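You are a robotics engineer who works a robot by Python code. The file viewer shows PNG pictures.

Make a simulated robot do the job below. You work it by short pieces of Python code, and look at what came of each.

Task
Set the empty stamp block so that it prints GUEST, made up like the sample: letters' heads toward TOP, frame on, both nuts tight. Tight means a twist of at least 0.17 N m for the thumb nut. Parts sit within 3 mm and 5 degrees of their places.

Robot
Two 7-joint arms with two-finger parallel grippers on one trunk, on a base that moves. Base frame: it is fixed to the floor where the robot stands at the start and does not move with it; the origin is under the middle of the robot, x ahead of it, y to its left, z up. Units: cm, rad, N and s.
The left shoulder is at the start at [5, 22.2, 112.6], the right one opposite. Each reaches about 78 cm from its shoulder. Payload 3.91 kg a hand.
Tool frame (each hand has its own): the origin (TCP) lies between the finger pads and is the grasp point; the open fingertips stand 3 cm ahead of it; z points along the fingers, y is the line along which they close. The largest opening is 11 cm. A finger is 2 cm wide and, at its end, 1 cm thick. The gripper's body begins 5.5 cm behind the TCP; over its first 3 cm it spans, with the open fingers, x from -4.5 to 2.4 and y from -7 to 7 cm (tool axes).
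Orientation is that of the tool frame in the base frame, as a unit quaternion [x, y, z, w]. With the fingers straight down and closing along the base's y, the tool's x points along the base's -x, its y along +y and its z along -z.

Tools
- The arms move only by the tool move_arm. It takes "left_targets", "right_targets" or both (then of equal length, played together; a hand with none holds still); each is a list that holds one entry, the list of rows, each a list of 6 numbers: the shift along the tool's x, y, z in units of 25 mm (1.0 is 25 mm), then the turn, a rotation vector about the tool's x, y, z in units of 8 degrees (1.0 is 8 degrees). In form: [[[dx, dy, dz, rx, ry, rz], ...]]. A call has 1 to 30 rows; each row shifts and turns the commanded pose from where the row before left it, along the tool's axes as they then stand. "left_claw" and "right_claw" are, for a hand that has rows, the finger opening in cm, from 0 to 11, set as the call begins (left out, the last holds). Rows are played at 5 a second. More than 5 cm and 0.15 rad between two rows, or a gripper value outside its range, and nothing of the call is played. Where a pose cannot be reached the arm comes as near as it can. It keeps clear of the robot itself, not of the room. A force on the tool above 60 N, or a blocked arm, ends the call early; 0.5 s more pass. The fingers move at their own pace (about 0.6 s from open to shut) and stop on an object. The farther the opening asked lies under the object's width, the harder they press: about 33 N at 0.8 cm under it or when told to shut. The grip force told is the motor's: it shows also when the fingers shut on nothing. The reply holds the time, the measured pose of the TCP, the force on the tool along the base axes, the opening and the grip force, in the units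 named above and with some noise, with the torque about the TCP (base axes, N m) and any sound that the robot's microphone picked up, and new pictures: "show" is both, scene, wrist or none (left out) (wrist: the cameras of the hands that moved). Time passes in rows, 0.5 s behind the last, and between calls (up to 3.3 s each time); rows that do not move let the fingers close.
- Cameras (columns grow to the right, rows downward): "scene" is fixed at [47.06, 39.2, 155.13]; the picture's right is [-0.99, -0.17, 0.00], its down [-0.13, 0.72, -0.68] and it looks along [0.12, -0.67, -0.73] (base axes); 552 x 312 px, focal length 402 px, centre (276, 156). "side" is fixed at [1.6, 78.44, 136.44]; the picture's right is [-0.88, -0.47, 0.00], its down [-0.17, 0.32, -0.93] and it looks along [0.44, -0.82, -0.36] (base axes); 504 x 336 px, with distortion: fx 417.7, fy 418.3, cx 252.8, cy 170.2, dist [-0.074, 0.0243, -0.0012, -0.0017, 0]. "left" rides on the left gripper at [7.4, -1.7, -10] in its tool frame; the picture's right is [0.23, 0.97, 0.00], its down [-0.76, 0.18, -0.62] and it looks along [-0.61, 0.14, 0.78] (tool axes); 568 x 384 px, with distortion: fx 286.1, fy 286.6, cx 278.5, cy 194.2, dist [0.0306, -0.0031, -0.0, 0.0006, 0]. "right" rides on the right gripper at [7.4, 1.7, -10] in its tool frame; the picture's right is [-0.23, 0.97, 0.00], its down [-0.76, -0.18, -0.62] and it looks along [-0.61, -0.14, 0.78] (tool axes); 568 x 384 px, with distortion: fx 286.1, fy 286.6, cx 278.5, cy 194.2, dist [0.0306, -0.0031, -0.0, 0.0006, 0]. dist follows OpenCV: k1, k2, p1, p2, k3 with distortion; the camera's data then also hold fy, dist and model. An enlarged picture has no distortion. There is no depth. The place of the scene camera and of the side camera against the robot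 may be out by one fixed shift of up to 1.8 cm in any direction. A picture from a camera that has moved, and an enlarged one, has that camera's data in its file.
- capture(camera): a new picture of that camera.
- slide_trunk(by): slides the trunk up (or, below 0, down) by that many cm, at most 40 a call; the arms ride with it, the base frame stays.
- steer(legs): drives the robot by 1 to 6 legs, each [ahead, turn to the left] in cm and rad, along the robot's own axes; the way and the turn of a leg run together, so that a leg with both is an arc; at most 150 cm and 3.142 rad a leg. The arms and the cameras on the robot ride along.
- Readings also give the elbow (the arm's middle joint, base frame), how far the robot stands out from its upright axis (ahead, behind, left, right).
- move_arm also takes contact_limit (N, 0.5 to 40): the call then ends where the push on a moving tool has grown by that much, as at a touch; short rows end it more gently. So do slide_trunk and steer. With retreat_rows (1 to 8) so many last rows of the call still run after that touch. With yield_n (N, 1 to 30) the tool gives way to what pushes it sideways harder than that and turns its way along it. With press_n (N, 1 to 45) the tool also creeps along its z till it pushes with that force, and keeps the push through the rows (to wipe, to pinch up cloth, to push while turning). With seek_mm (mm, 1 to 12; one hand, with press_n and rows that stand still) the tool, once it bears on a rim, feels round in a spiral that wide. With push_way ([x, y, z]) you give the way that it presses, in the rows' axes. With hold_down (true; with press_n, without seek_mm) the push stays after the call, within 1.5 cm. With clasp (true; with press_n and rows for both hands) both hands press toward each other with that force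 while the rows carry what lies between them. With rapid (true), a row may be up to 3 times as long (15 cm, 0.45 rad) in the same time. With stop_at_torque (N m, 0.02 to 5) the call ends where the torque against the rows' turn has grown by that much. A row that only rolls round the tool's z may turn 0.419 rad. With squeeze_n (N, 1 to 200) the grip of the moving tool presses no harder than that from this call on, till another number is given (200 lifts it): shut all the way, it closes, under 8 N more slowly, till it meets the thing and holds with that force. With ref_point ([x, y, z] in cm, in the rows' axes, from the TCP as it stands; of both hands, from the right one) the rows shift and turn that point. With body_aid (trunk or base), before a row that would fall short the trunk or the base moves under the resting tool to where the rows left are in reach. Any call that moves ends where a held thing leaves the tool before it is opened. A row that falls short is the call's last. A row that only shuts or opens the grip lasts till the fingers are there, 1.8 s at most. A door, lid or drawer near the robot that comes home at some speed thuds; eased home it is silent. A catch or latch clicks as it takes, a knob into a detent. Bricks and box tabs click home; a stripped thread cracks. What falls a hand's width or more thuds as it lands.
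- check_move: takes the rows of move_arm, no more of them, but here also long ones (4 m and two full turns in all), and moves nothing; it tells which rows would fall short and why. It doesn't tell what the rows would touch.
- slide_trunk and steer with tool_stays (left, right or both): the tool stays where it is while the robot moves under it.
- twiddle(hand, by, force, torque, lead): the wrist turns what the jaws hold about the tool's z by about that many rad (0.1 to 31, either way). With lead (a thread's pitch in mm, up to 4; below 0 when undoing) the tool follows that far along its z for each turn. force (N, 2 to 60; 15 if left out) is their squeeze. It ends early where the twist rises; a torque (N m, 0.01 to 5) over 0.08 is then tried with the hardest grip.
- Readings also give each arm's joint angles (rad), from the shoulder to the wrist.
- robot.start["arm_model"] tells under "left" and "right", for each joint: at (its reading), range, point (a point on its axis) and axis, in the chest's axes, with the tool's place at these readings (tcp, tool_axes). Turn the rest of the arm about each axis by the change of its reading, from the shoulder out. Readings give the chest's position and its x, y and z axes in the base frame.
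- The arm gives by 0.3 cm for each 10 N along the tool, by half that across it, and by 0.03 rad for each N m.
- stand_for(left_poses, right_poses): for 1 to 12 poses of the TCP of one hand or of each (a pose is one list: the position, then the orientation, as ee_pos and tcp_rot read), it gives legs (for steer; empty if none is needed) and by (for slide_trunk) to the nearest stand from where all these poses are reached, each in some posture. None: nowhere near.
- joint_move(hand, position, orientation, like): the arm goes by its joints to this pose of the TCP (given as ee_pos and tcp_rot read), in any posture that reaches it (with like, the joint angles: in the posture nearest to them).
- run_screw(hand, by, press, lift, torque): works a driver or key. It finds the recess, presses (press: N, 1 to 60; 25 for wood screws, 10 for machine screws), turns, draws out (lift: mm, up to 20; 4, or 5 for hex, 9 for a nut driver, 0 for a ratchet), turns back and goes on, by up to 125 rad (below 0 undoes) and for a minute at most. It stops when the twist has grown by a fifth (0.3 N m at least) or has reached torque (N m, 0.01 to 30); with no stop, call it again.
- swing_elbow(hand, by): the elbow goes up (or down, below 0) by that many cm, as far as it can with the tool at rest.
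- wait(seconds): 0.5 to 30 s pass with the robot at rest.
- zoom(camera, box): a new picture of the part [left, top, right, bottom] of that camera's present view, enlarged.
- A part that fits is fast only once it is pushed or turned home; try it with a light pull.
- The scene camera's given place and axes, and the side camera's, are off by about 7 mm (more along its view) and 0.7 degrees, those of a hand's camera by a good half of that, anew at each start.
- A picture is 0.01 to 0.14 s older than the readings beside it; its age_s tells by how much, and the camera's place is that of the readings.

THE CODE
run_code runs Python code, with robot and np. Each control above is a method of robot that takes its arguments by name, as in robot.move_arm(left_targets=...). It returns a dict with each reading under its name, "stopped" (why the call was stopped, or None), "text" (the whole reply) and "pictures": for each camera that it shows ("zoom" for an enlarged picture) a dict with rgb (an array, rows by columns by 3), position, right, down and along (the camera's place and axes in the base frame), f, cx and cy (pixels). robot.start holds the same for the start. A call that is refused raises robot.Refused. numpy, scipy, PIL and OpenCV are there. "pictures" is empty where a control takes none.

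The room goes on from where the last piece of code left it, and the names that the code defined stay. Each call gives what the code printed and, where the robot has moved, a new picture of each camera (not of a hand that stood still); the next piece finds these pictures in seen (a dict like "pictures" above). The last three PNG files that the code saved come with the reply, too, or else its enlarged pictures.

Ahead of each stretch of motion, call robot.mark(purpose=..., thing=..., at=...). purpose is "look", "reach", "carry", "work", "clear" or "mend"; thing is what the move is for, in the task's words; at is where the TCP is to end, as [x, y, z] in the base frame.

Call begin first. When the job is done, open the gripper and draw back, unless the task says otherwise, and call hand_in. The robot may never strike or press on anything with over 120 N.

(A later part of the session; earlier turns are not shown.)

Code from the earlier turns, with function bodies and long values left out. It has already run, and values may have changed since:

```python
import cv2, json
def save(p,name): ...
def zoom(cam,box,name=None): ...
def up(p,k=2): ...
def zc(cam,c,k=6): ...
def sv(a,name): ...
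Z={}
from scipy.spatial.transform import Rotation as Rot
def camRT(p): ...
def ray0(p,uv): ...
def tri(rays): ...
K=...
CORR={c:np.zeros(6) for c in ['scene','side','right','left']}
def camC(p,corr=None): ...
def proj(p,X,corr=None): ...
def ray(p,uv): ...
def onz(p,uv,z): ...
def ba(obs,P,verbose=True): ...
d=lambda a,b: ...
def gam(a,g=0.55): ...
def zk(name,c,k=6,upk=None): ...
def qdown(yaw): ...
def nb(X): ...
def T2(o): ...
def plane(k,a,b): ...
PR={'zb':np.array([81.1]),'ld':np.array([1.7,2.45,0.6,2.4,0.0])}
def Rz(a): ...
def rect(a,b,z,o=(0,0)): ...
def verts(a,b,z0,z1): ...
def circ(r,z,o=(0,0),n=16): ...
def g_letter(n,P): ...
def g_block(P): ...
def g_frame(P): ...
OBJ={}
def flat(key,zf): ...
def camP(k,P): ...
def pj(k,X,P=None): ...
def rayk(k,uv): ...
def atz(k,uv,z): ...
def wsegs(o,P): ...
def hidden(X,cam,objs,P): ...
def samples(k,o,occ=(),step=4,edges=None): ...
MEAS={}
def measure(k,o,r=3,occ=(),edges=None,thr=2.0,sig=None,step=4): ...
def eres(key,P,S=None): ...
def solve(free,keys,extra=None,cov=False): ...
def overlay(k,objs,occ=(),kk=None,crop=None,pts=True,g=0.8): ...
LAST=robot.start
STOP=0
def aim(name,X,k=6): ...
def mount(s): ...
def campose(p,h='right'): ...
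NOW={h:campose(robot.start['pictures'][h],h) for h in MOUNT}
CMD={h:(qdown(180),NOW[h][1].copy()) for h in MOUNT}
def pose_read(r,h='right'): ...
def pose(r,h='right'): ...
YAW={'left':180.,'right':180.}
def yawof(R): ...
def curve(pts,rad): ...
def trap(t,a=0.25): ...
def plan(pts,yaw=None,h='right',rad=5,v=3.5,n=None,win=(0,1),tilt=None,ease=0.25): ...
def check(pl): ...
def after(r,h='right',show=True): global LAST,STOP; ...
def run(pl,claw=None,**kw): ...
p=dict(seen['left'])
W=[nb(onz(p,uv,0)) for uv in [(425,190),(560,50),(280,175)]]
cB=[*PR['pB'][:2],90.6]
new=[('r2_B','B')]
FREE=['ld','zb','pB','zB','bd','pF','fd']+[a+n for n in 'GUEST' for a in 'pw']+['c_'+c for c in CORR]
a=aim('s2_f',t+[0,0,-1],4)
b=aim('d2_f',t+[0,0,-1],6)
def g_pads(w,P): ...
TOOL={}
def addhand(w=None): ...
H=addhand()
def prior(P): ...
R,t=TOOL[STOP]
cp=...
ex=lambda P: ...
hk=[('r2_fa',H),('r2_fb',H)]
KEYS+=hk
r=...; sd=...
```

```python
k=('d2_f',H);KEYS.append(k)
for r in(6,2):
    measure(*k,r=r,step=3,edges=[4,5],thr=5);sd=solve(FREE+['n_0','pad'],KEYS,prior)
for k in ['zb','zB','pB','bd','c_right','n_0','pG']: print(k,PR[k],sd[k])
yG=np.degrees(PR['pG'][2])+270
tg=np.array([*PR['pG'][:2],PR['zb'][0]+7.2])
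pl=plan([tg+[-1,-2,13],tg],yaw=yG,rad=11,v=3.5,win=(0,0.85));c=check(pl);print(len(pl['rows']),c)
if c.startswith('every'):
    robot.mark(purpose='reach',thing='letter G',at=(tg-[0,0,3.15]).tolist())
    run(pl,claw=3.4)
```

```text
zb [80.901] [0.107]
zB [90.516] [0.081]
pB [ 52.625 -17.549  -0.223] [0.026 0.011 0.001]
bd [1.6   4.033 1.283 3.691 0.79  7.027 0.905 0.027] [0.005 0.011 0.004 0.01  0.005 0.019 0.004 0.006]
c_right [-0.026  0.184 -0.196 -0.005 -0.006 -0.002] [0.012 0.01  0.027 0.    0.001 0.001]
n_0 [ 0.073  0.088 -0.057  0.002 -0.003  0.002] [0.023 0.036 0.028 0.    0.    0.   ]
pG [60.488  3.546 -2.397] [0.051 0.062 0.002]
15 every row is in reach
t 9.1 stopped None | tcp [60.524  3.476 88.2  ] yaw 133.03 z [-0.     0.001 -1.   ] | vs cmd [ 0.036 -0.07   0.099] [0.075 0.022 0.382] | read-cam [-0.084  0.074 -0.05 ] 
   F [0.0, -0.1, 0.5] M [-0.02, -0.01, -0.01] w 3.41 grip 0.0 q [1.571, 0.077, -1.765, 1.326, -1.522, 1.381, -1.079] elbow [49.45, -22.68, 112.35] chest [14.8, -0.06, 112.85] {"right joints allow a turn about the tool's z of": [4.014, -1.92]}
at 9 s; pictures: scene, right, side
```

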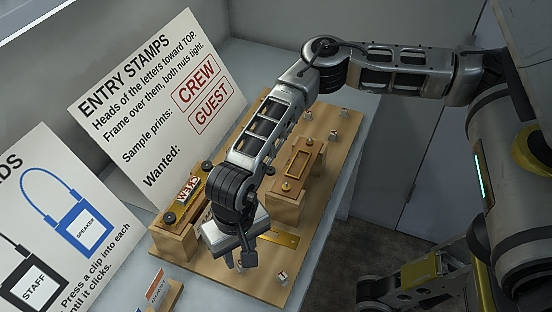

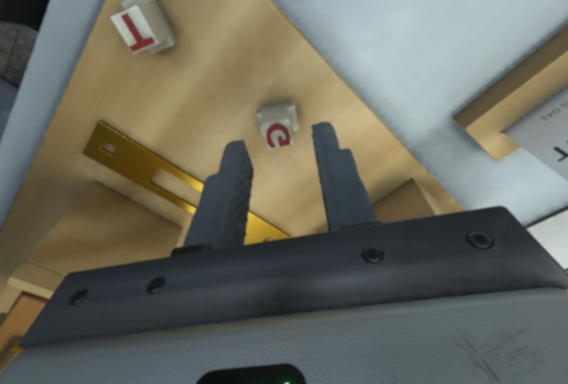

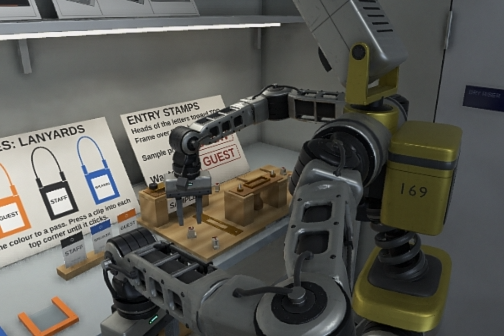

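```python
R_,t_=campose(robot.start['pictures']['right']);TOOL[0]=(R_.as_matrix(),t_)
def rv(v): return cv2.Rodrigues(np.array(v,float))[0]
def toolP(s,P):
    R,t=TOOL[s];n=P['n_%d'%s];return rv(n[3:])@R,t+n[:3]
def camP(k,P):
    p=Z[k]
    if '_RT' not in p: p['_RT']=camRT(p)
    R,t=p['_RT'];c=P['c_'+p['cam']]
    if p['cam']=='right' and 'stop' in p:
        s=p['stop'];n=P['n_%d'%s];D=rv(n[3:]);t0=TOOL[s][1];R=D@R;t=t0+n[:3]+D@(t-t0)
    return R@rv(c[3:]),t+R@c[:3]
def addhand(w=None):
    s=STOP;R,t=NOW['right'];w=LAST['right_width'] if w is None else w;TOOL[s]=(R.as_matrix(),t.copy());PR.setdefault('n_%d'%s,np.zeros(6))
    OBJ['H%d'%s]=((lambda P,w=w:g_pads(w,P)),(lambda P,s=s:toolP(s,P)));return 'H%d'%s
OBJ['H2']=(OBJ['H2'][0],lambda P:toolP(2,P));PR['n_0']=np.array([0,0,0,0,0,-0.003])
def prior(P):
    r=[(P['pad']-[0.99,2.99,0.01])/0.02]
    for c in('scene','side'): r+=[P['c_'+c][:3]/1.0,P['c_'+c][3:]/0.008]
    for c in('left','right'): r+=[P['c_'+c][:3]/0.25,P['c_'+c][3:]/0.005]
    for k in P:
        if k.startswith('n_'): r+=[P[k][:3]/0.03,P[k][3:]/0.001]
    return np.concatenate(r)
H=addhand();s=STOP;R,t=NOW['right'];tip=t+R.apply([0,0,2])
def shot(c,tag,X,k=6): n='%s%d_%s'%(c,STOP,tag);aim(n,X,k);return n
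a=shot('r','G',[*PR['pG'][:2],82.5]);b=shot('r','T',[*PR['pT'][:2],82]);c=shot('r','f',tip,4);d=shot('d','f',tip);e=shot('r','F',[53,-4.3,81],4)
new=[(a,'G'),(b,'T'),(c,H),(d,H),(e,'F')];KEYS+=new
def meas(k,r,occ=()):
    cam=Z[k[0]]['cam'];Hh='H%d'%Z[k[0]]['stop']
    if k[1][0]=='H': return measure(*k,r=r,step=6 if cam=='right' else 3,edges=[0,1,2,4,5,6] if cam=='right' else [0,1,3,4,5,7],thr=5,occ=occ)
    return measure(*k,r=r,step=5 if cam=='right' else 2.5,occ=[Hh]+[o for o in occ if o!=k[1]],thr=2.5)
NS=lambda:[k for k in PR if k.startswith('n_')]
sv(np.hstack([overlay(a,['G'],crop=700),overlay(b,['T'],crop=700)]),'a.png')
for r in(9,4,2):
    for k in new: meas(k,r if k[1][0]!='H' else min(r,4))
    sd=solve(FREE+NS()+['pad'],KEYS,prior)
for k in sd: print(k,PR[k] if k[:2] not in('n_','c_') else np.r_[PR[k][:3],np.degrees(PR[k][3:])],sd[k])
print({k:round(float(np.median(abs(eres(k,PR)))),2) for k in new})
sv(overlay(c,[H,'G']),'b.png');sv(overlay(d,[H,'G']),'c.png')
```

```text
ld [ 1.584  2.368  0.675  2.347 -0.024] [0.003 0.004 0.004 0.004 0.004]
zb [80.914] [0.041]
pB [ 52.634 -17.539  -0.222] [0.021 0.02  0.001]
zB [90.489] [0.035]
bd [1.595 4.021 1.279 3.68  0.786 7.005 0.902 0.028] [0.002 0.004 0.002 0.004 0.005 0.008 0.004 0.006]
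pF [58.432 -5.381 -1.761] [0.024 0.021 0.001]
fd [1.572 8.171 0.881 3.745 0.265 7.003 0.4  ] [0.002 0.008 0.002 0.005 0.003 0.007 0.003]
pG [60.439  3.514 -2.396] [0.027 0.023 0.002]
wG [1.613] [0.005]
pU [ 62.88  -29.558   3.058] [0.029 0.03  0.003]
wU [1.459] [0.006]
pE [ 70.585 -24.088   1.971] [0.032 0.03  0.004]
wE [1.159] [0.007]
pS [ 58.166 -47.621  -0.405] [0.035 0.044 0.004]
wS [1.295] [0.008]
pT [52.245  4.747 -0.699] [0.024 0.023 0.002]
wT [1.379] [0.004]
c_scene [-0.039  0.504  0.348 -0.303 -0.361 -0.216] [0.055 0.045 0.06  0.    0.001 0.001]
c_side [ 0.204  0.622 -0.179  0.191 -0.511 -0.346] [0.087 0.046 0.097 0.    0.001 0.   ]
c_right [-0.043  0.183 -0.052 -0.19  -0.304 -0.128] [0.012 0.016 0.019 0.001 0.001 0.   ]
c_left [-0.041 -0.461  0.212 -0.136  0.421  0.444] [0.031 0.033 0.035 0.    0.001 0.001]
n_0 [ 0.044  0.009  0.071 -0.036 -0.004 -0.102] [0.023 0.022 0.021 0.001 0.001 0.001]
n_2 [-0.012  0.018 -0.002 -0.024 -0.062  0.069] [0.019 0.02  0.02  0.001 0.001 0.001]
n_3 [-0.029 -0.026 -0.061  0.125 -0.035 -0.003] [0.024 0.025 0.025 0.001 0.001 0.001]
pad [ 0.954  2.988 -0.038] [0.004 0.02  0.004]
{('r3_G', 'G'): 0.4, ('r3_T', 'T'): 0.43, ('r3_f', 'H3'): 0.1, ('d3_f', 'H3'): 0.79, ('r3_F', 'F'): 0.33}
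at 9 s; pictures: a.png, b.png, c.png
```

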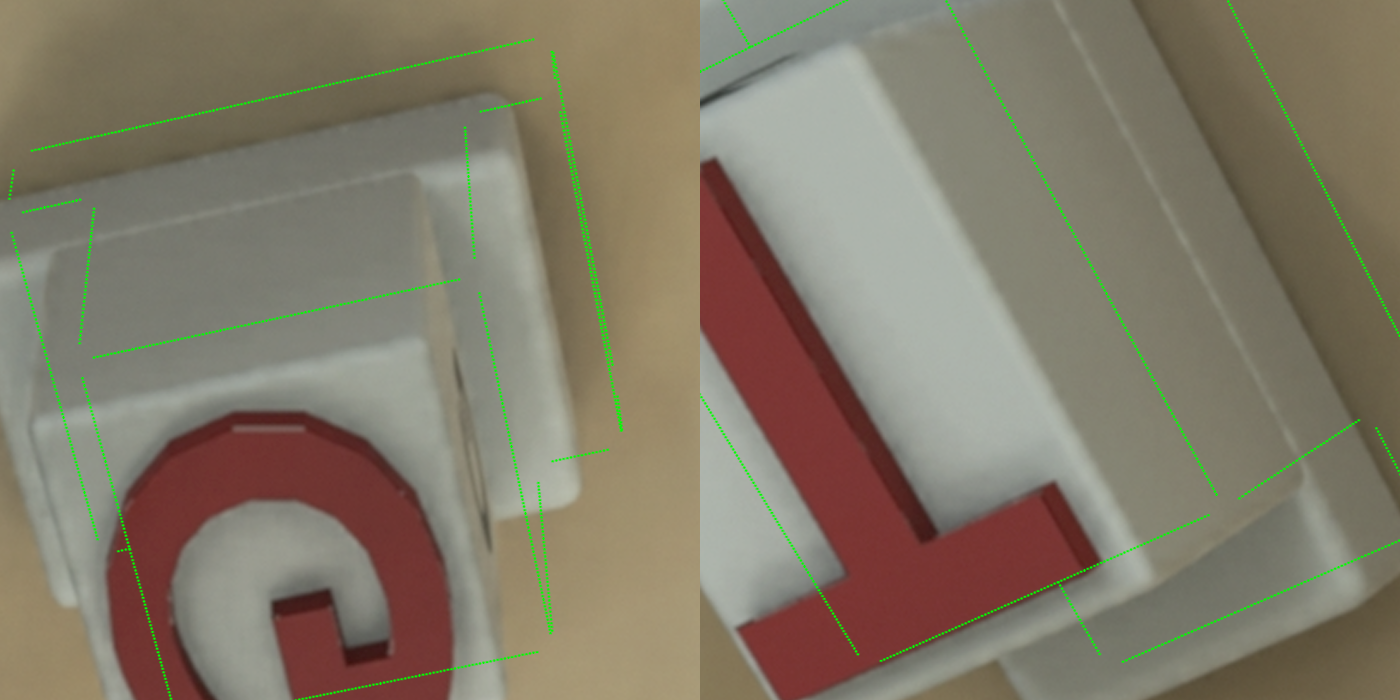

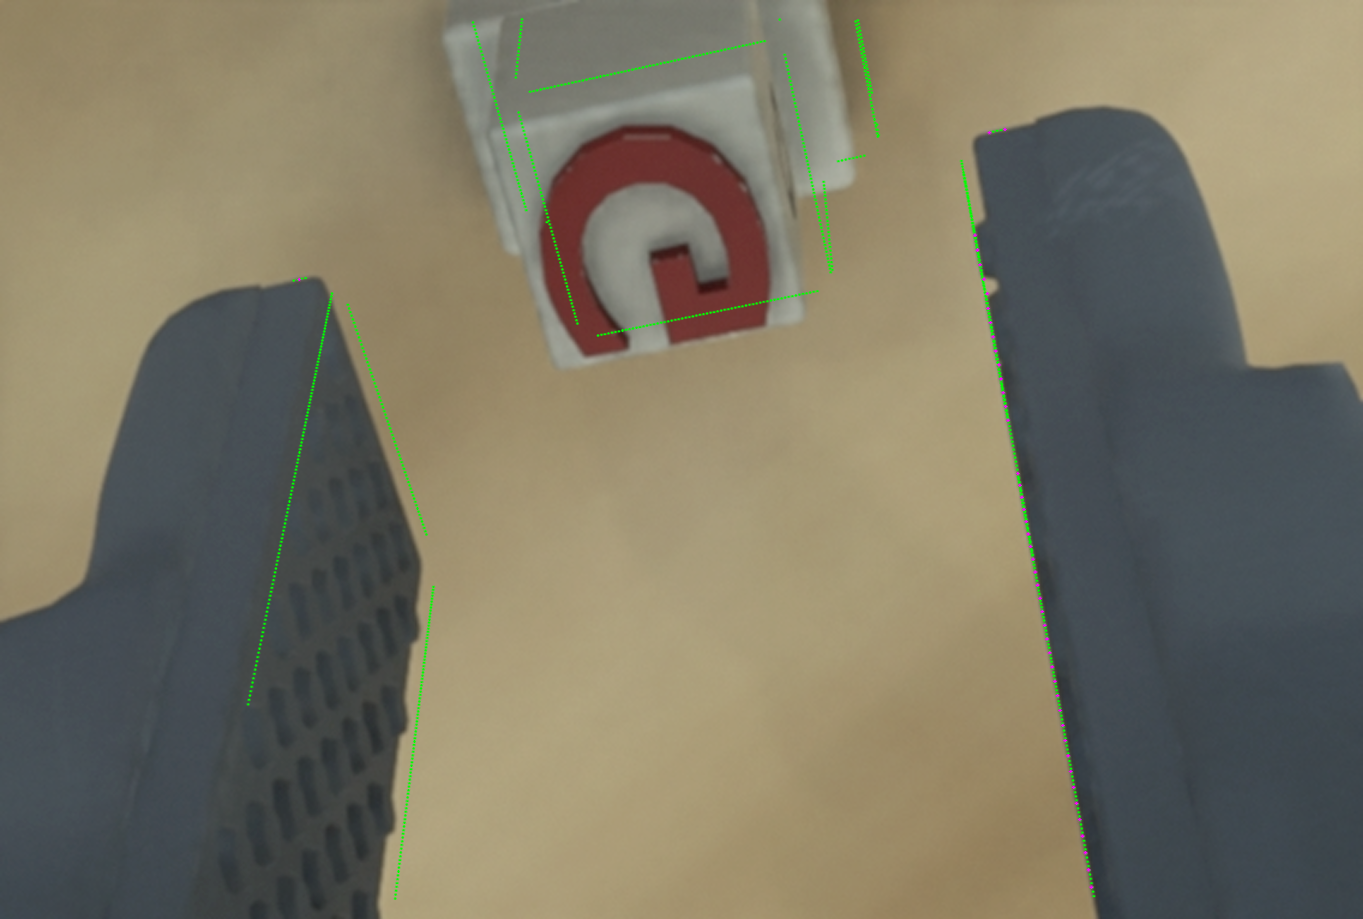

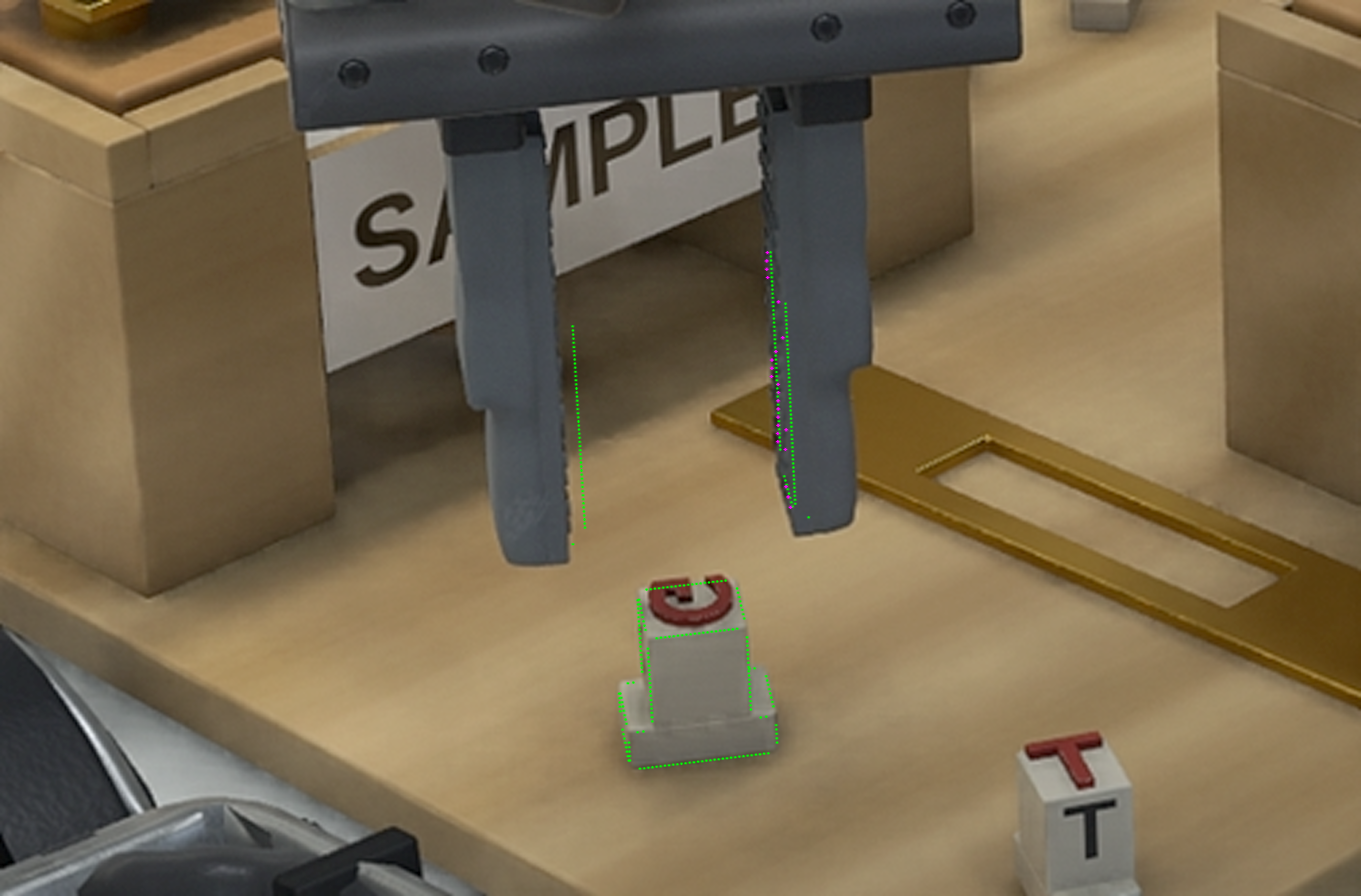

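```python
NSIG=[0.08,0.002]
def prior(P):
    r=[(P['pad']-[0.98,2.99,0.05])/[0.03,0.01,0.05]]
    for c in('scene','side'): r+=[P['c_'+c][:3]/1.0,P['c_'+c][3:]/0.008]
    for c in('left','right'): r+=[P['c_'+c][:3]/0.25,P['c_'+c][3:]/0.005]
    for k in P:
        if k.startswith('n_'): r+=[P[k][:3]/NSIG[0],P[k][3:]/NSIG[1]]
    return np.concatenate(r)
def W(o,x,P=None): P=P or PR;R,t=OBJ[o][1](P);return R@np.array(x,float)+t
def ptres(cp): return lambda P:np.r_[prior(P),np.concatenate([(pj(k,W(o,x,P),P)*K[k]-uv)/3 for k,uv,o,x in cp])]
cp=[(c,(492,129),'G',[.8,-.81,2.35]),(c,(751,77),'G',[-.8,-.81,2.35]),(c,(806,321),'G',[-.8,.81,2.35]),(c,(556,370),'G',[.8,.81,2.35]),
    (c,(323,275),H,[.97,-1.76,3]),(c,(973,134),H,[.97,1.76,3]),(d,(568,564),H,[.97,1.76,3]),(d,(792,535),H,[.97,-1.76,3])]
old=[k for k in KEYS if k not in new]
PR['pad'][2]=0.05
sd=solve(FREE+NS(),old,ptres(cp))
def meas(k,r,occ=()):
    cam=Z[k[0]]['cam'];Hh='H%d'%Z[k[0]]['stop']
    if k[1][0]=='H': return measure(*k,r=r,step=4 if cam=='right' else 2,edges=[0,2,4,6],thr=5,occ=occ)
    return measure(*k,r=r,step=6 if cam=='right' else 2.5,occ=[Hh]+[o for o in occ if o!=k[1]],thr=2.5,sig=1.5 if cam=='right' else None)
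def show(sd):
    for k in sd: print(k,PR[k] if k[:2] not in('n_','c_','h_') else np.r_[PR[k][:3],np.degrees(PR[k][3:])],'+-',sd[k])
for r in(9,4,2.5):
    for k in new: meas(k,r if k[1][0]!='H' else min(r,4))
    sd=solve(FREE+NS()+['pad'],KEYS,prior)
show(sd)
print({k:(len(MEAS[k]['I']),round(float(np.median(abs(eres(k,PR)))),2)) for k in KEYS})
sv(np.hstack([overlay(a,['G'],kk=1.6,crop=700),overlay(b,['T'],kk=1.6,crop=700)]),'a.png')
sv(overlay(c,[H,'G']),'b.png');sv(overlay(d,[H,'G']),'c.png')
```

```text
ld [ 1.591  2.384  0.677  2.338 -0.021] +- [0.003 0.004 0.004 0.005 0.003]
zb [81.177] +- [0.07]
pB [ 52.525 -17.577  -0.223] +- [0.049 0.048 0.001]
zB [90.76] +- [0.06]
bd [1.596 4.021 1.28  3.681 0.791 7.007 0.902 0.025] +- [0.003 0.007 0.003 0.006 0.005 0.012 0.004 0.006]
pF [58.349 -5.422 -1.763] +- [0.053 0.048 0.001]
fd [1.573 8.182 0.877 3.745 0.261 7.011 0.393] +- [0.003 0.013 0.002 0.007 0.003 0.012 0.004]
pG [60.367  3.473 -2.398] +- [0.057 0.052 0.002]
wG [1.621] +- [0.004]
pU [ 62.787 -29.624   3.057] +- [0.059 0.061 0.003]
wU [1.462] +- [0.006]
pE [ 70.504 -24.162   1.971] +- [0.065 0.059 0.005]
wE [1.16] +- [0.007]
pS [ 58.054 -47.695  -0.408] +- [0.067 0.082 0.004]
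wS [1.298] +- [0.008]
pT [52.17   4.708 -0.703] +- [0.053 0.051 0.002]
wT [1.391] +- [0.004]
c_scene [ 0.11   0.296  0.113 -0.305 -0.387 -0.137] +- [0.085 0.062 0.109 0.    0.001 0.001]
c_side [ 0.148  0.412 -0.265  0.206 -0.44  -0.361] +- [0.133 0.062 0.172 0.    0.001 0.001]
c_right [-0.024  0.199 -0.342 -0.296 -0.366 -0.112] +- [0.017 0.017 0.015 0.001 0.001 0.   ]
c_left [-0.017 -0.404 -0.069 -0.185  0.372  0.464] +- [0.057 0.054 0.06  0.    0.001 0.001]
n_0 [ 0.06  -0.021  0.099 -0.022  0.075 -0.139] +- [0.052 0.051 0.048 0.001 0.001 0.001]
n_2 [-0.023 -0.051  0.012  0.014 -0.07   0.061] +- [0.047 0.048 0.047 0.001 0.001 0.001]
n_3 [ 0.001  0.079 -0.088  0.021 -0.064 -0.051] +- [0.054 0.056 0.054 0.001 0.001 0.001]
pad [0.969 2.99  0.068] +- [0.004 0.01  0.004]
{('s_G', 'G'): (133, 0.13), ('d_G', 'G'): (87, 0.49), ('s_U', 'U'): (93, 0.23), ('s_E', 'E'): (81, 0.38), ('d_E', 'E'): (47, 0.25), ('s_S', 'S'): (78, 0.27), ('d_S', 'S'): (57, 0.22), ('s_T', 'T'): (115, 0.15), ('d_T', 'T'): (89, 0.22), ('s_B', 'B'): (377, 0.42), ('d_B', 'B'): (271, 0.22), ('r_B', 'B'): (469, 0.21), ('l_B', 'B'): (485, 0.17), ('s_F', 'F'): (801, 0.22), ('d_F', 'F'): (481, 0.17), ('l_F', 'F'): (537, 0.64), ('l_G', 'G'): (95, 0.36), ('l_T', 'T'): (101, 0.22), ('r_T', 'T'): (174, 0.25), ('r_U', 'U'): (91, 0.17), ('l_U', 'U'): (124, 0.2), ('r2_B', 'B'): (543, 0.22), ('r2_G', 'G'): (180, 0.25), ('r2_U', 'U'): (122, 0.22), ('r2_E', 'E'): (66, 0.2), ('r2_S', 'S'): (124, 0.21), ('r2_T', 'T'): (190, 0.12), ('r2_fa', 'H2'): (47, 0.2), ('r2_fb', 'H2'): (47, 0.13), ('d2_f', 'H2'): (25, 0.18), ('r3_G', 'G'): (234, 0.56), ('r3_T', 'T'): (240, 0.46), ('r3_f', 'H3'): (38, 0.09), ('d3_f', 'H3'): (9, 0.16), ('r3_F', 'F'): (322, 0.28)}
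at 9 s; pictures: a.png, b.png, c.png
```

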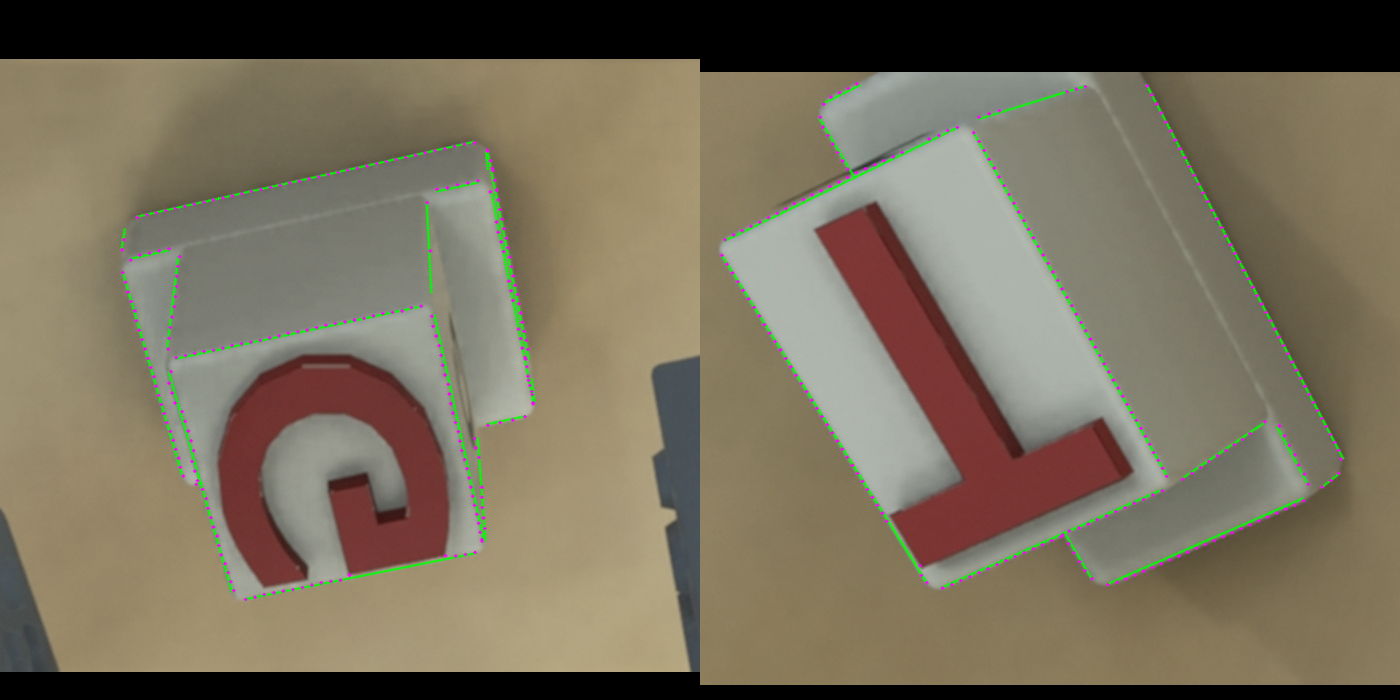

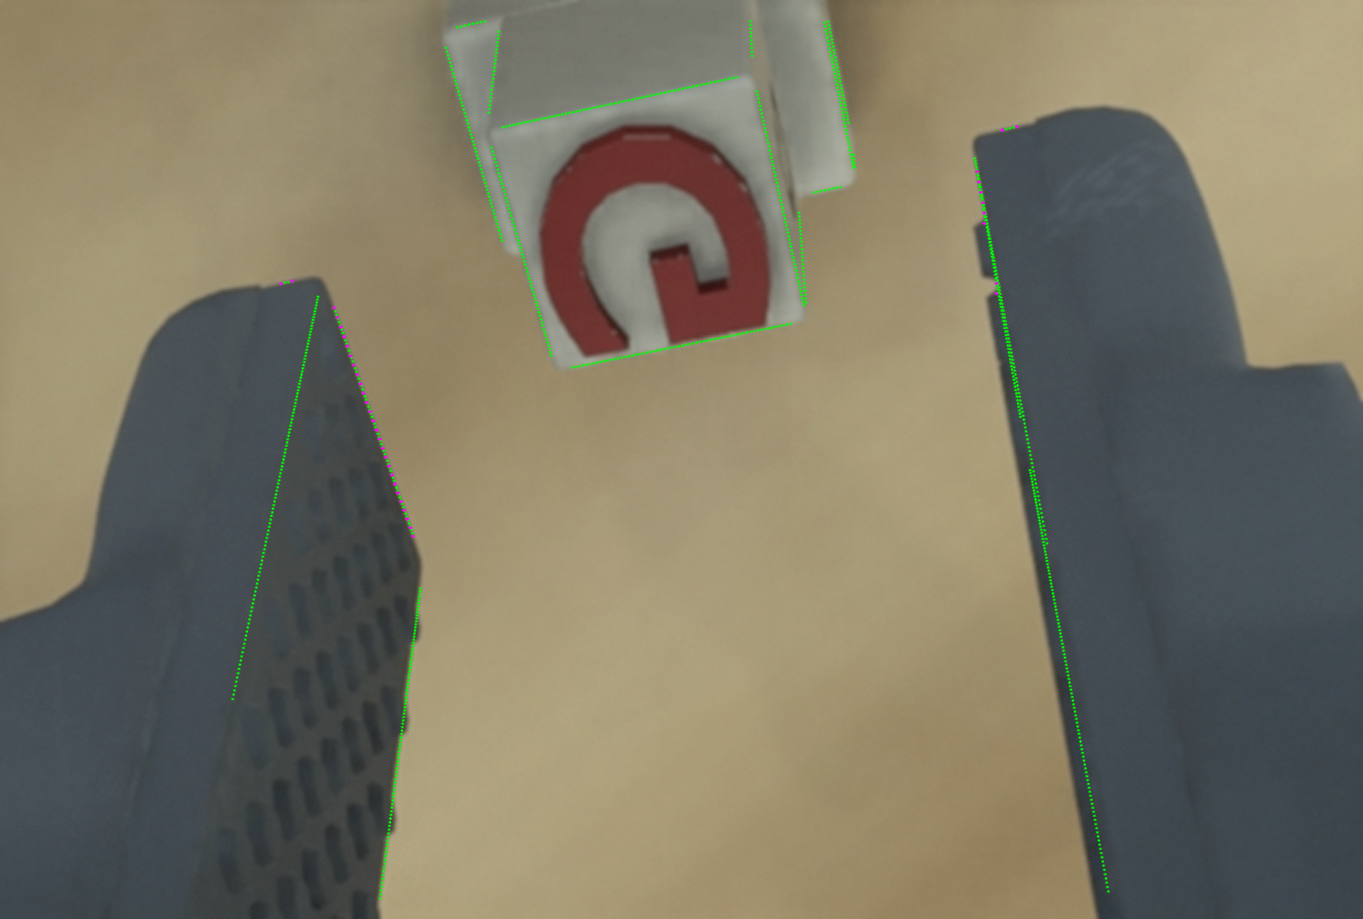

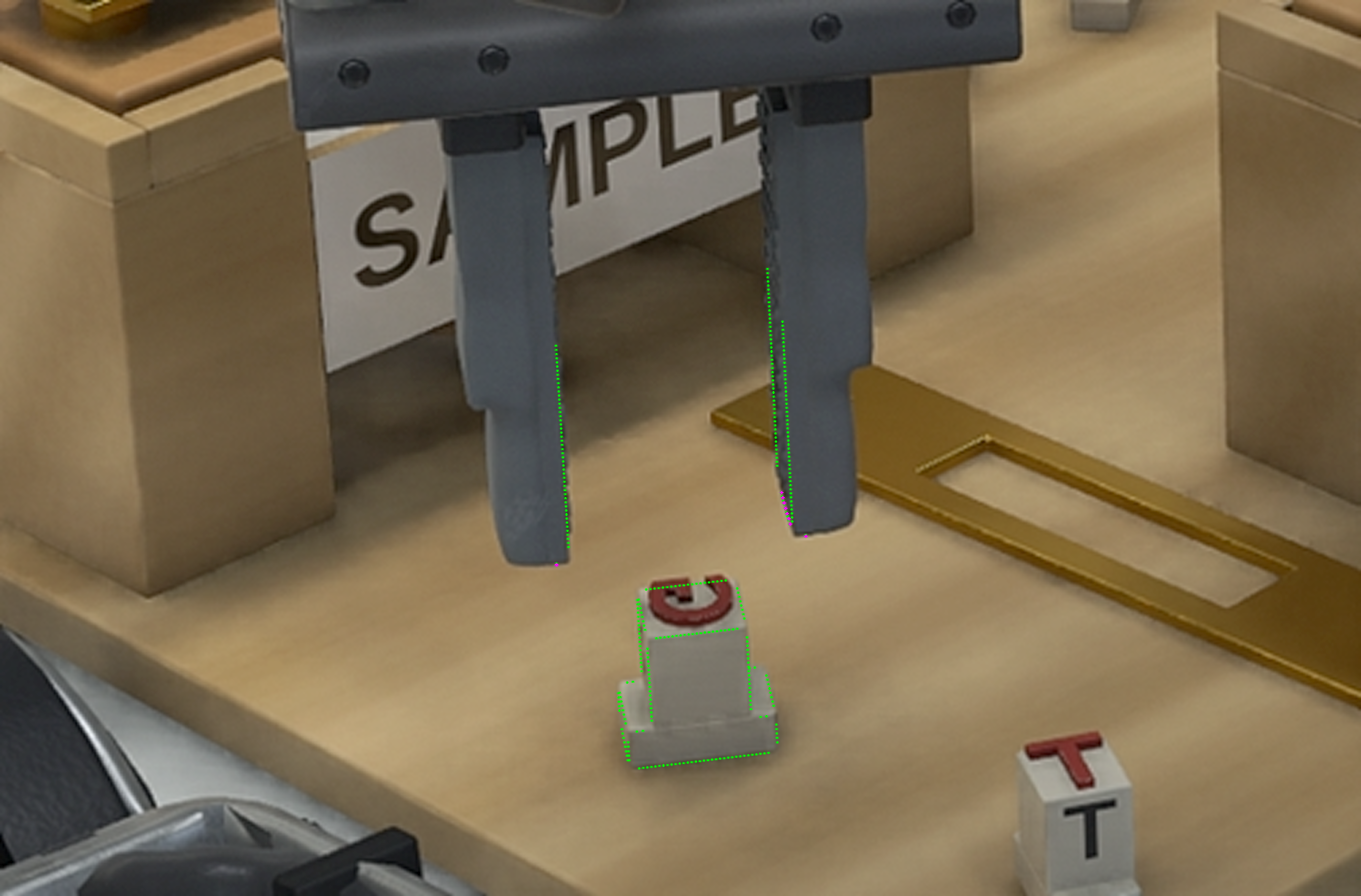

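```python
def sync(s=None):
    R,t=toolP(s or STOP,PR);R=Rot.from_matrix(R);y=yawof(R);y+=360*round((YAW['right']-y)/360)
    print('true-cmd',t-CMD['right'][1],'yaw %.2f'%(y-YAW['right']),'tilt',np.degrees((R*qdown(y).inv()).as_rotvec()))
    YAW['right']=y;CMD['right']=(qdown(y),t.copy())
def still(n=1): return dict(h='right',rows=[[0]*6]*n,end=CMD['right'],yaw=YAW['right'])
sync()
tg=np.array([*PR['pG'][:2],PR['zb'][0]+4.08]);yG=np.degrees(PR['pG'][2])+270
robot.mark(purpose='reach',thing='letter G',at=tg.tolist())
run(plan([tg],yaw=yG,n=4))
r=run(still(1),claw=0,squeeze_n=14);print(r['text'])
H=addhand();R,t=NOW['right'];tip=t+R.apply([0,0,2.6])
c=shot('r','f',tip,4);d=shot('d','f',tip)
sv(overlay(c,[H,'G']),'b.png');sv(overlay(d,[H,'G']),'c.png')
```

```text
true-cmd [0.037 0.009 0.011] yaw 0.33 tilt [ 0.095 -0.041 -0.   ]
t 10.3 stopped None | tcp [60.415  3.494 85.378] yaw 132.45 z [-0.002  0.001 -1.   ] | vs cmd [0.048 0.021 0.121] [ 0.045  0.102 -0.168] | read-cam [-0.175  0.026 -0.118] 
   F [-1.0, 0.4, 0.8] M [-0.01, -0.06, 0.01] w 3.41 grip 0.0 q [1.522, 0.072, -1.796, 1.314, -1.559, 1.337, -1.068] elbow [49.3, -22.73, 110.97] chest [14.8, -0.06, 112.85] {"right joints allow a turn about the tool's z of": [4.014, -1.92]}
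t 11.6 stopped None | tcp [60.412  3.483 85.378] yaw 132.44 z [-0.002  0.001 -1.   ] | vs cmd [0.046 0.01  0.12 ] [ 0.047  0.105 -0.181] | read-cam [-0.172  0.037 -0.128] 
   F [0.5, -0.3, -1.2] M [0.0, -0.02, 0.01] w 1.54 grip 12.8 q [1.522, 0.072, -1.796, 1.314, -1.559, 1.337, -1.068] elbow [49.3, -22.73, 110.97] chest [14.8, -0.06, 112.85] {'left_mean force': [0.21, 0.1, 0.0], 'right_mean force': [-0.08, 0.28, 0.18], "right joints allow a turn about the tool's z of": [4.014, -1.92]}
t: 11.6
left_ee_pos: [38.78, 43.74, 86.17]
left_tcp_rot: [0.001, 1.0, -0.001, 0.001]
left_ft_force: [-0.1, 0.0, -0.4]
left_mean force: [0.21, 0.1, 0.0]
left_moment: [-0.01, -0.02, 0.02]
left_width: 11.02
left_gripper_force: 0.0
left_joint angles: [1.878, 1.962, -2.091, 2.215, 1.337, -1.456, 0.298]
left_elbow: [10.88, 50.08, 109.0]
right_ee_pos: [60.24, 3.52, 85.25]
right_tcp_rot: [0.403, 0.915, 0.001, -0.001]
right_ft_force: [0.5, -0.3, -1.2]
right_mean force: [-0.08, 0.28, 0.18]
right_moment: [0.0, -0.02, 0.01]
right_width: 1.54
right_gripper_force: 12.8
right_joint angles: [1.522, 0.072, -1.796, 1.314, -1.559, 1.337, -1.068]
right_elbow: [49.3, -22.73, 110.97]
right joints allow a turn about the tool's z of: [4.014, -1.92]
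trunk travel left (down, up): [-36.9, 11.3]
robot x, y, heading: [14.75, -0.71, -0.004]
stands out: [51.3, 29.3, 56.6, 29.3]
chest position: [14.8, -0.06, 112.85]
chest axes: [[1.0, -0.0031, 0.0], [0.0031, 1.0, 0.0], [0.0, 0.0, 1.0]]
at 12 s; pictures: scene, right, side, b.png, c.png
```

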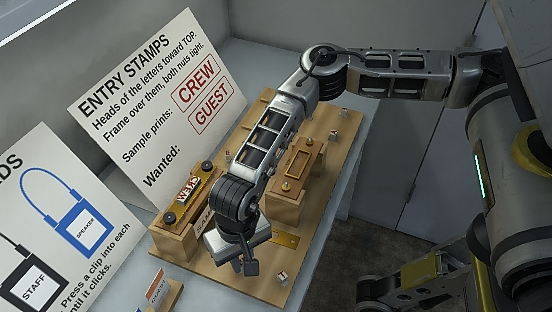

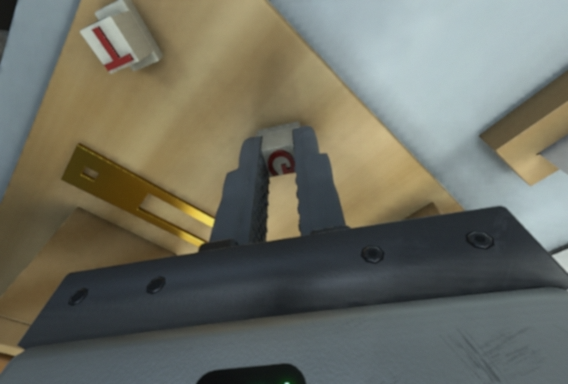

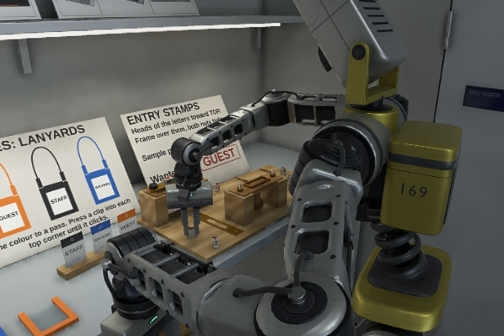

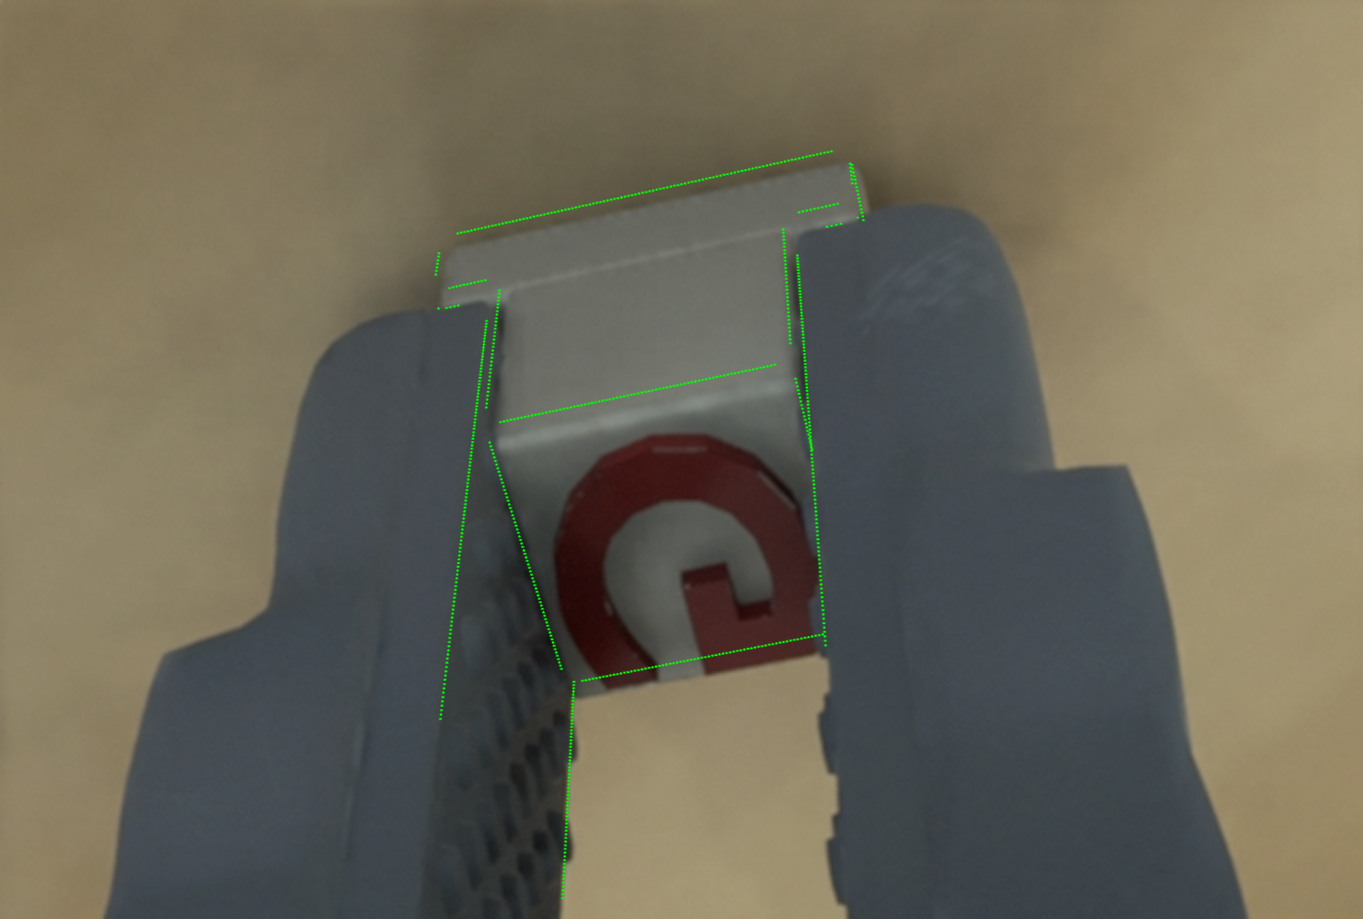

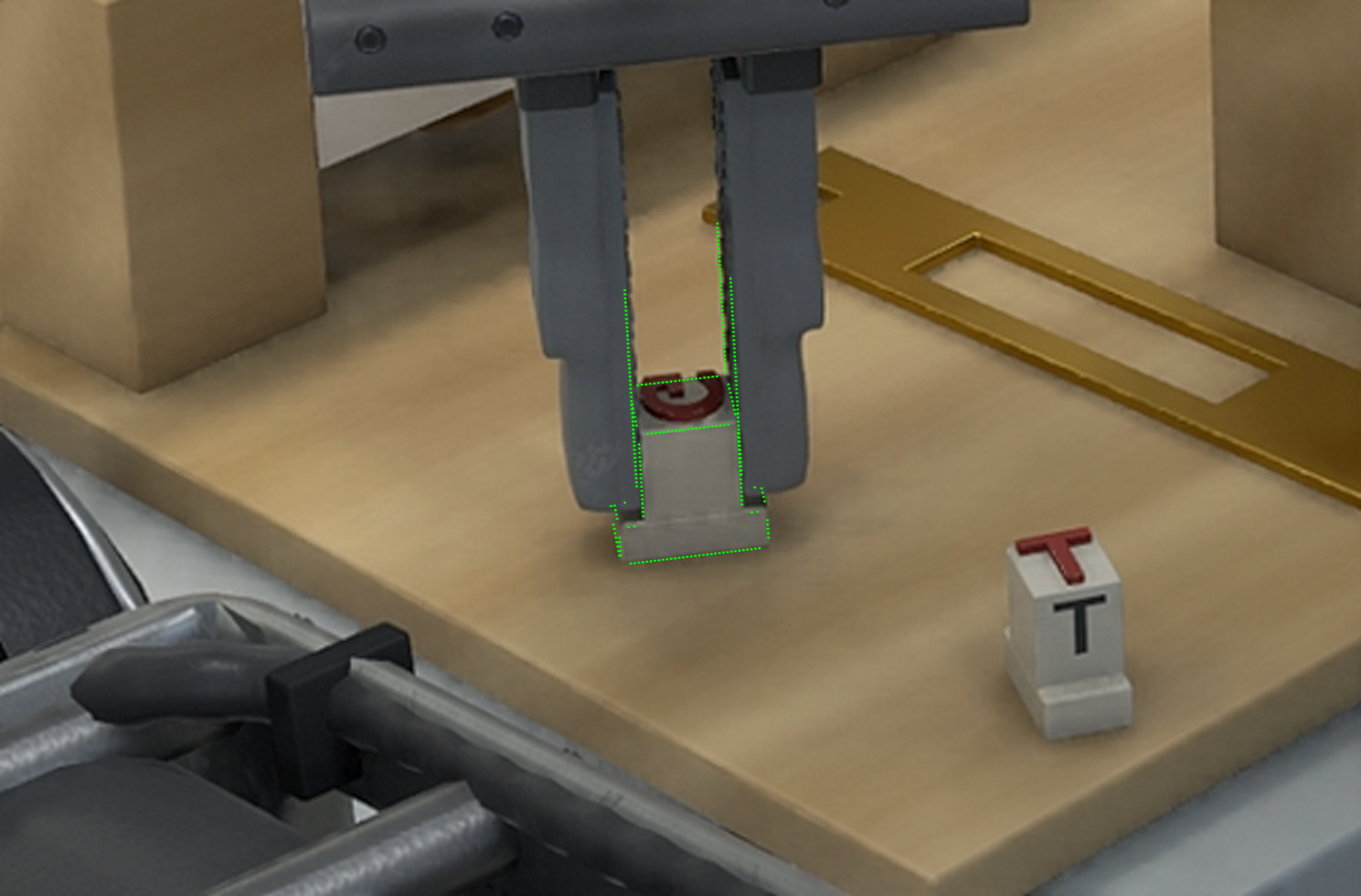

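```python
def hold(n,sg,x0=0,z0=4.08):
    Rn=np.array([[0,sg,0],[sg,0,0],[0,0,-1.]]).T;PR['h_'+n]=np.array([x0,0,z0,0,0,0.]);HN[n]=(Rn,PR['h_'+n].copy())
HN={}
def held(n):
    s=STOP;o='%s@%d'%(n,s)
    def ps(P,s=s,n=n):
        R,t=toolP(s,P);h=P['h_'+n];return R@rv(h[3:])@HN[n][0],t+R@h[:3]
    OBJ[o]=(OBJ[n][0],ps);return o
def hprior(n,sig=(0.1,0.03,0.04,0.005,0.01,0.005)): return lambda P:np.r_[prior(P),(P['h_'+n]-HN[n][1])/np.array(sig)]
def init_n(from_cmd=True):
    R,t=TOOL[STOP];Rc,tc=CMD['right'];PR['n_%d'%STOP]=np.r_[tc-t,0,0,0]
def fit(new,free,extra=prior,rs=(12,6,3,2.5),occ=()):
    for r in rs:
        for k in new: meas(k,(r if Z[k[0]]['cam']=='right' else max(1.5,r/3)) if k[1][0]!='H' else min(r,3),occ=occ)
        ks=[k for k in new if k in MEAS and len(MEAS[k]['I'])]
        sd=solve(free,ks,extra)
    show(sd);print({k:(len(MEAS[k]['I']),round(float(np.median(abs(eres(k,PR)))),2)) for k in ks});return ks
def BW(n,b,z): return W('B',[n,b,z])
def inB(o):
    R,t=OBJ[o][1](PR);Rb,tb=OBJ['B'][1](PR);return Rb.T@(t-tb),np.degrees(Rot.from_matrix(Rb.T@R).as_rotvec())
hold('G',-1);o=held('G');init_n()
b=shot('r','T',[*PR['pT'][:2],82.2],3.5);e=shot('r','F',[53,-4.3,81],3)
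KEYS+=fit([(c,o),(d,o),(c,H),(b,'T'),(e,'F')],['n_%d'%STOP,'h_G'],hprior('G'),occ=[o])
print(W(o,[0,0,0]))
yB=np.degrees(PR['pB'][2])
tg=BW(0,-2.65,0.45+PR['h_G'][2]);p0=CMD['right'][1]
pl=plan([[p0[0],p0[1],100],[tg[0],tg[1],100],tg],yaw=yB-90,rad=[9,4.5],n=30,win=(0.02,0.97),ease=0.2)
print(np.abs(np.array(pl['rows'])).max(0),np.radians(np.abs(np.array(pl['rows'])[:,5]).max()*8));c_=check(pl);print(c_)
```

```text
n_5 [-0.056 -0.021 -0.126 -0.006 -0.15   0.028] +- [0.004 0.005 0.01  0.001 0.001 0.001]
h_G [ 0.013  0.011  4.034  0.204  1.211 -0.045] +- [0.009 0.006 0.016 0.003 0.003 0.003]
{('r5_f', 'G@5'): (102, 0.33), ('d5_f', 'G@5'): (73, 0.17), ('r5_f', 'H5'): (7, 0.09), ('r5_T', 'T'): (177, 0.36), ('r5_F', 'F'): (332, 0.25)}
[60.358  3.482 81.218]
[0.53  0.656 0.658 0.    0.    1.173] 0.16380832984026536
every row is in reach
at 12 s; pictures: scene, side, 077_zoom.png, 078_zoom.png
```

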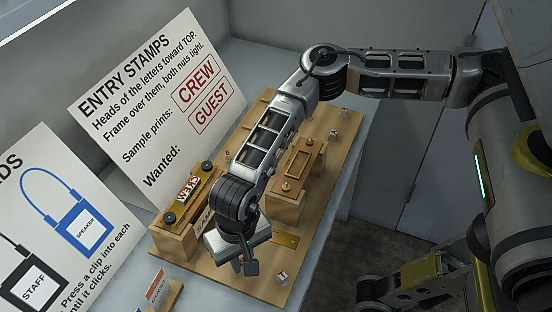

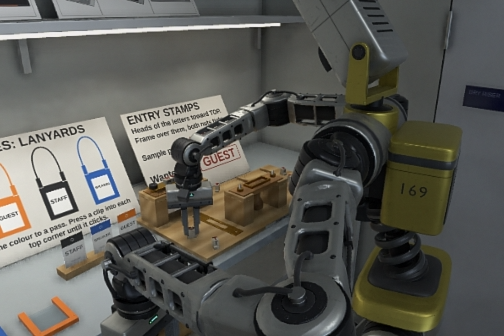

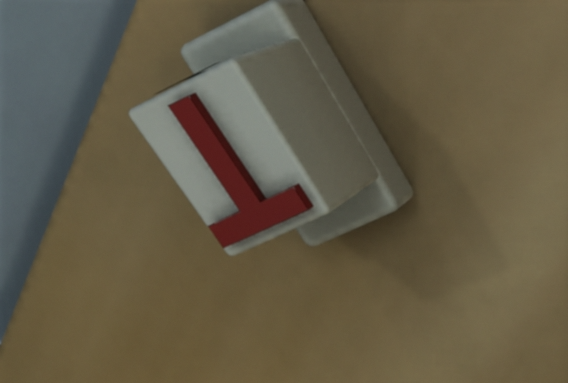

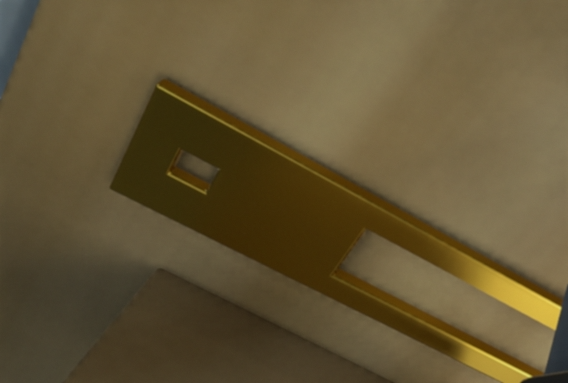

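```python
def runr(pl,**kw):
    try: return run(pl,**kw)
    except robot.Refused as e:
        print('refused:',e);return run(pl,rapid=True,**kw)
robot.mark(purpose='carry',thing='letter G',at=BW(0,-2.86,-0.79+4.06).tolist())
runr(pl)
H=addhand();o=held('G');init_n();R,t=NOW['right'];tip=t+R.apply([0,0,2.8])
c=shot('r','f',tip,4);a=shot('r','B',BW(0,-4.3,0),1.8);d=shot('d','B',BW(0,0,0.5));e=shot('s','B',BW(0,0,0.3),5.5)
sv(overlay(a,['B',H,o]),'a.png');sv(overlay(e,['B',H,o]),'b.png');sv(overlay(d,['B',H,o]),'c.png')
```

```text
refused: row 5 steps farther than a row can; nothing moved
t 17.9 stopped None | tcp [ 51.872 -20.136  95.223] yaw -103.03 z [ 0.    -0.003 -1.   ] | vs cmd [-0.068  0.025 -0.021] [-0.152 -0.014 -0.264] | read-cam [-0.022 -0.004 -0.113] 
   F [-0.3, -0.1, -0.4] M [0.0, 0.01, -0.01] w 1.54 grip 12.0 q [1.967, 0.916, -1.981, 2.114, -1.412, 1.375, 2.929] elbow [37.82, -44.81, 119.54] chest [14.8, -0.06, 112.79] {"right joints allow a turn about the tool's z of": [0.0, -5.934]}
at 18 s; pictures: scene, right, side, a.png, b.png, c.png
```

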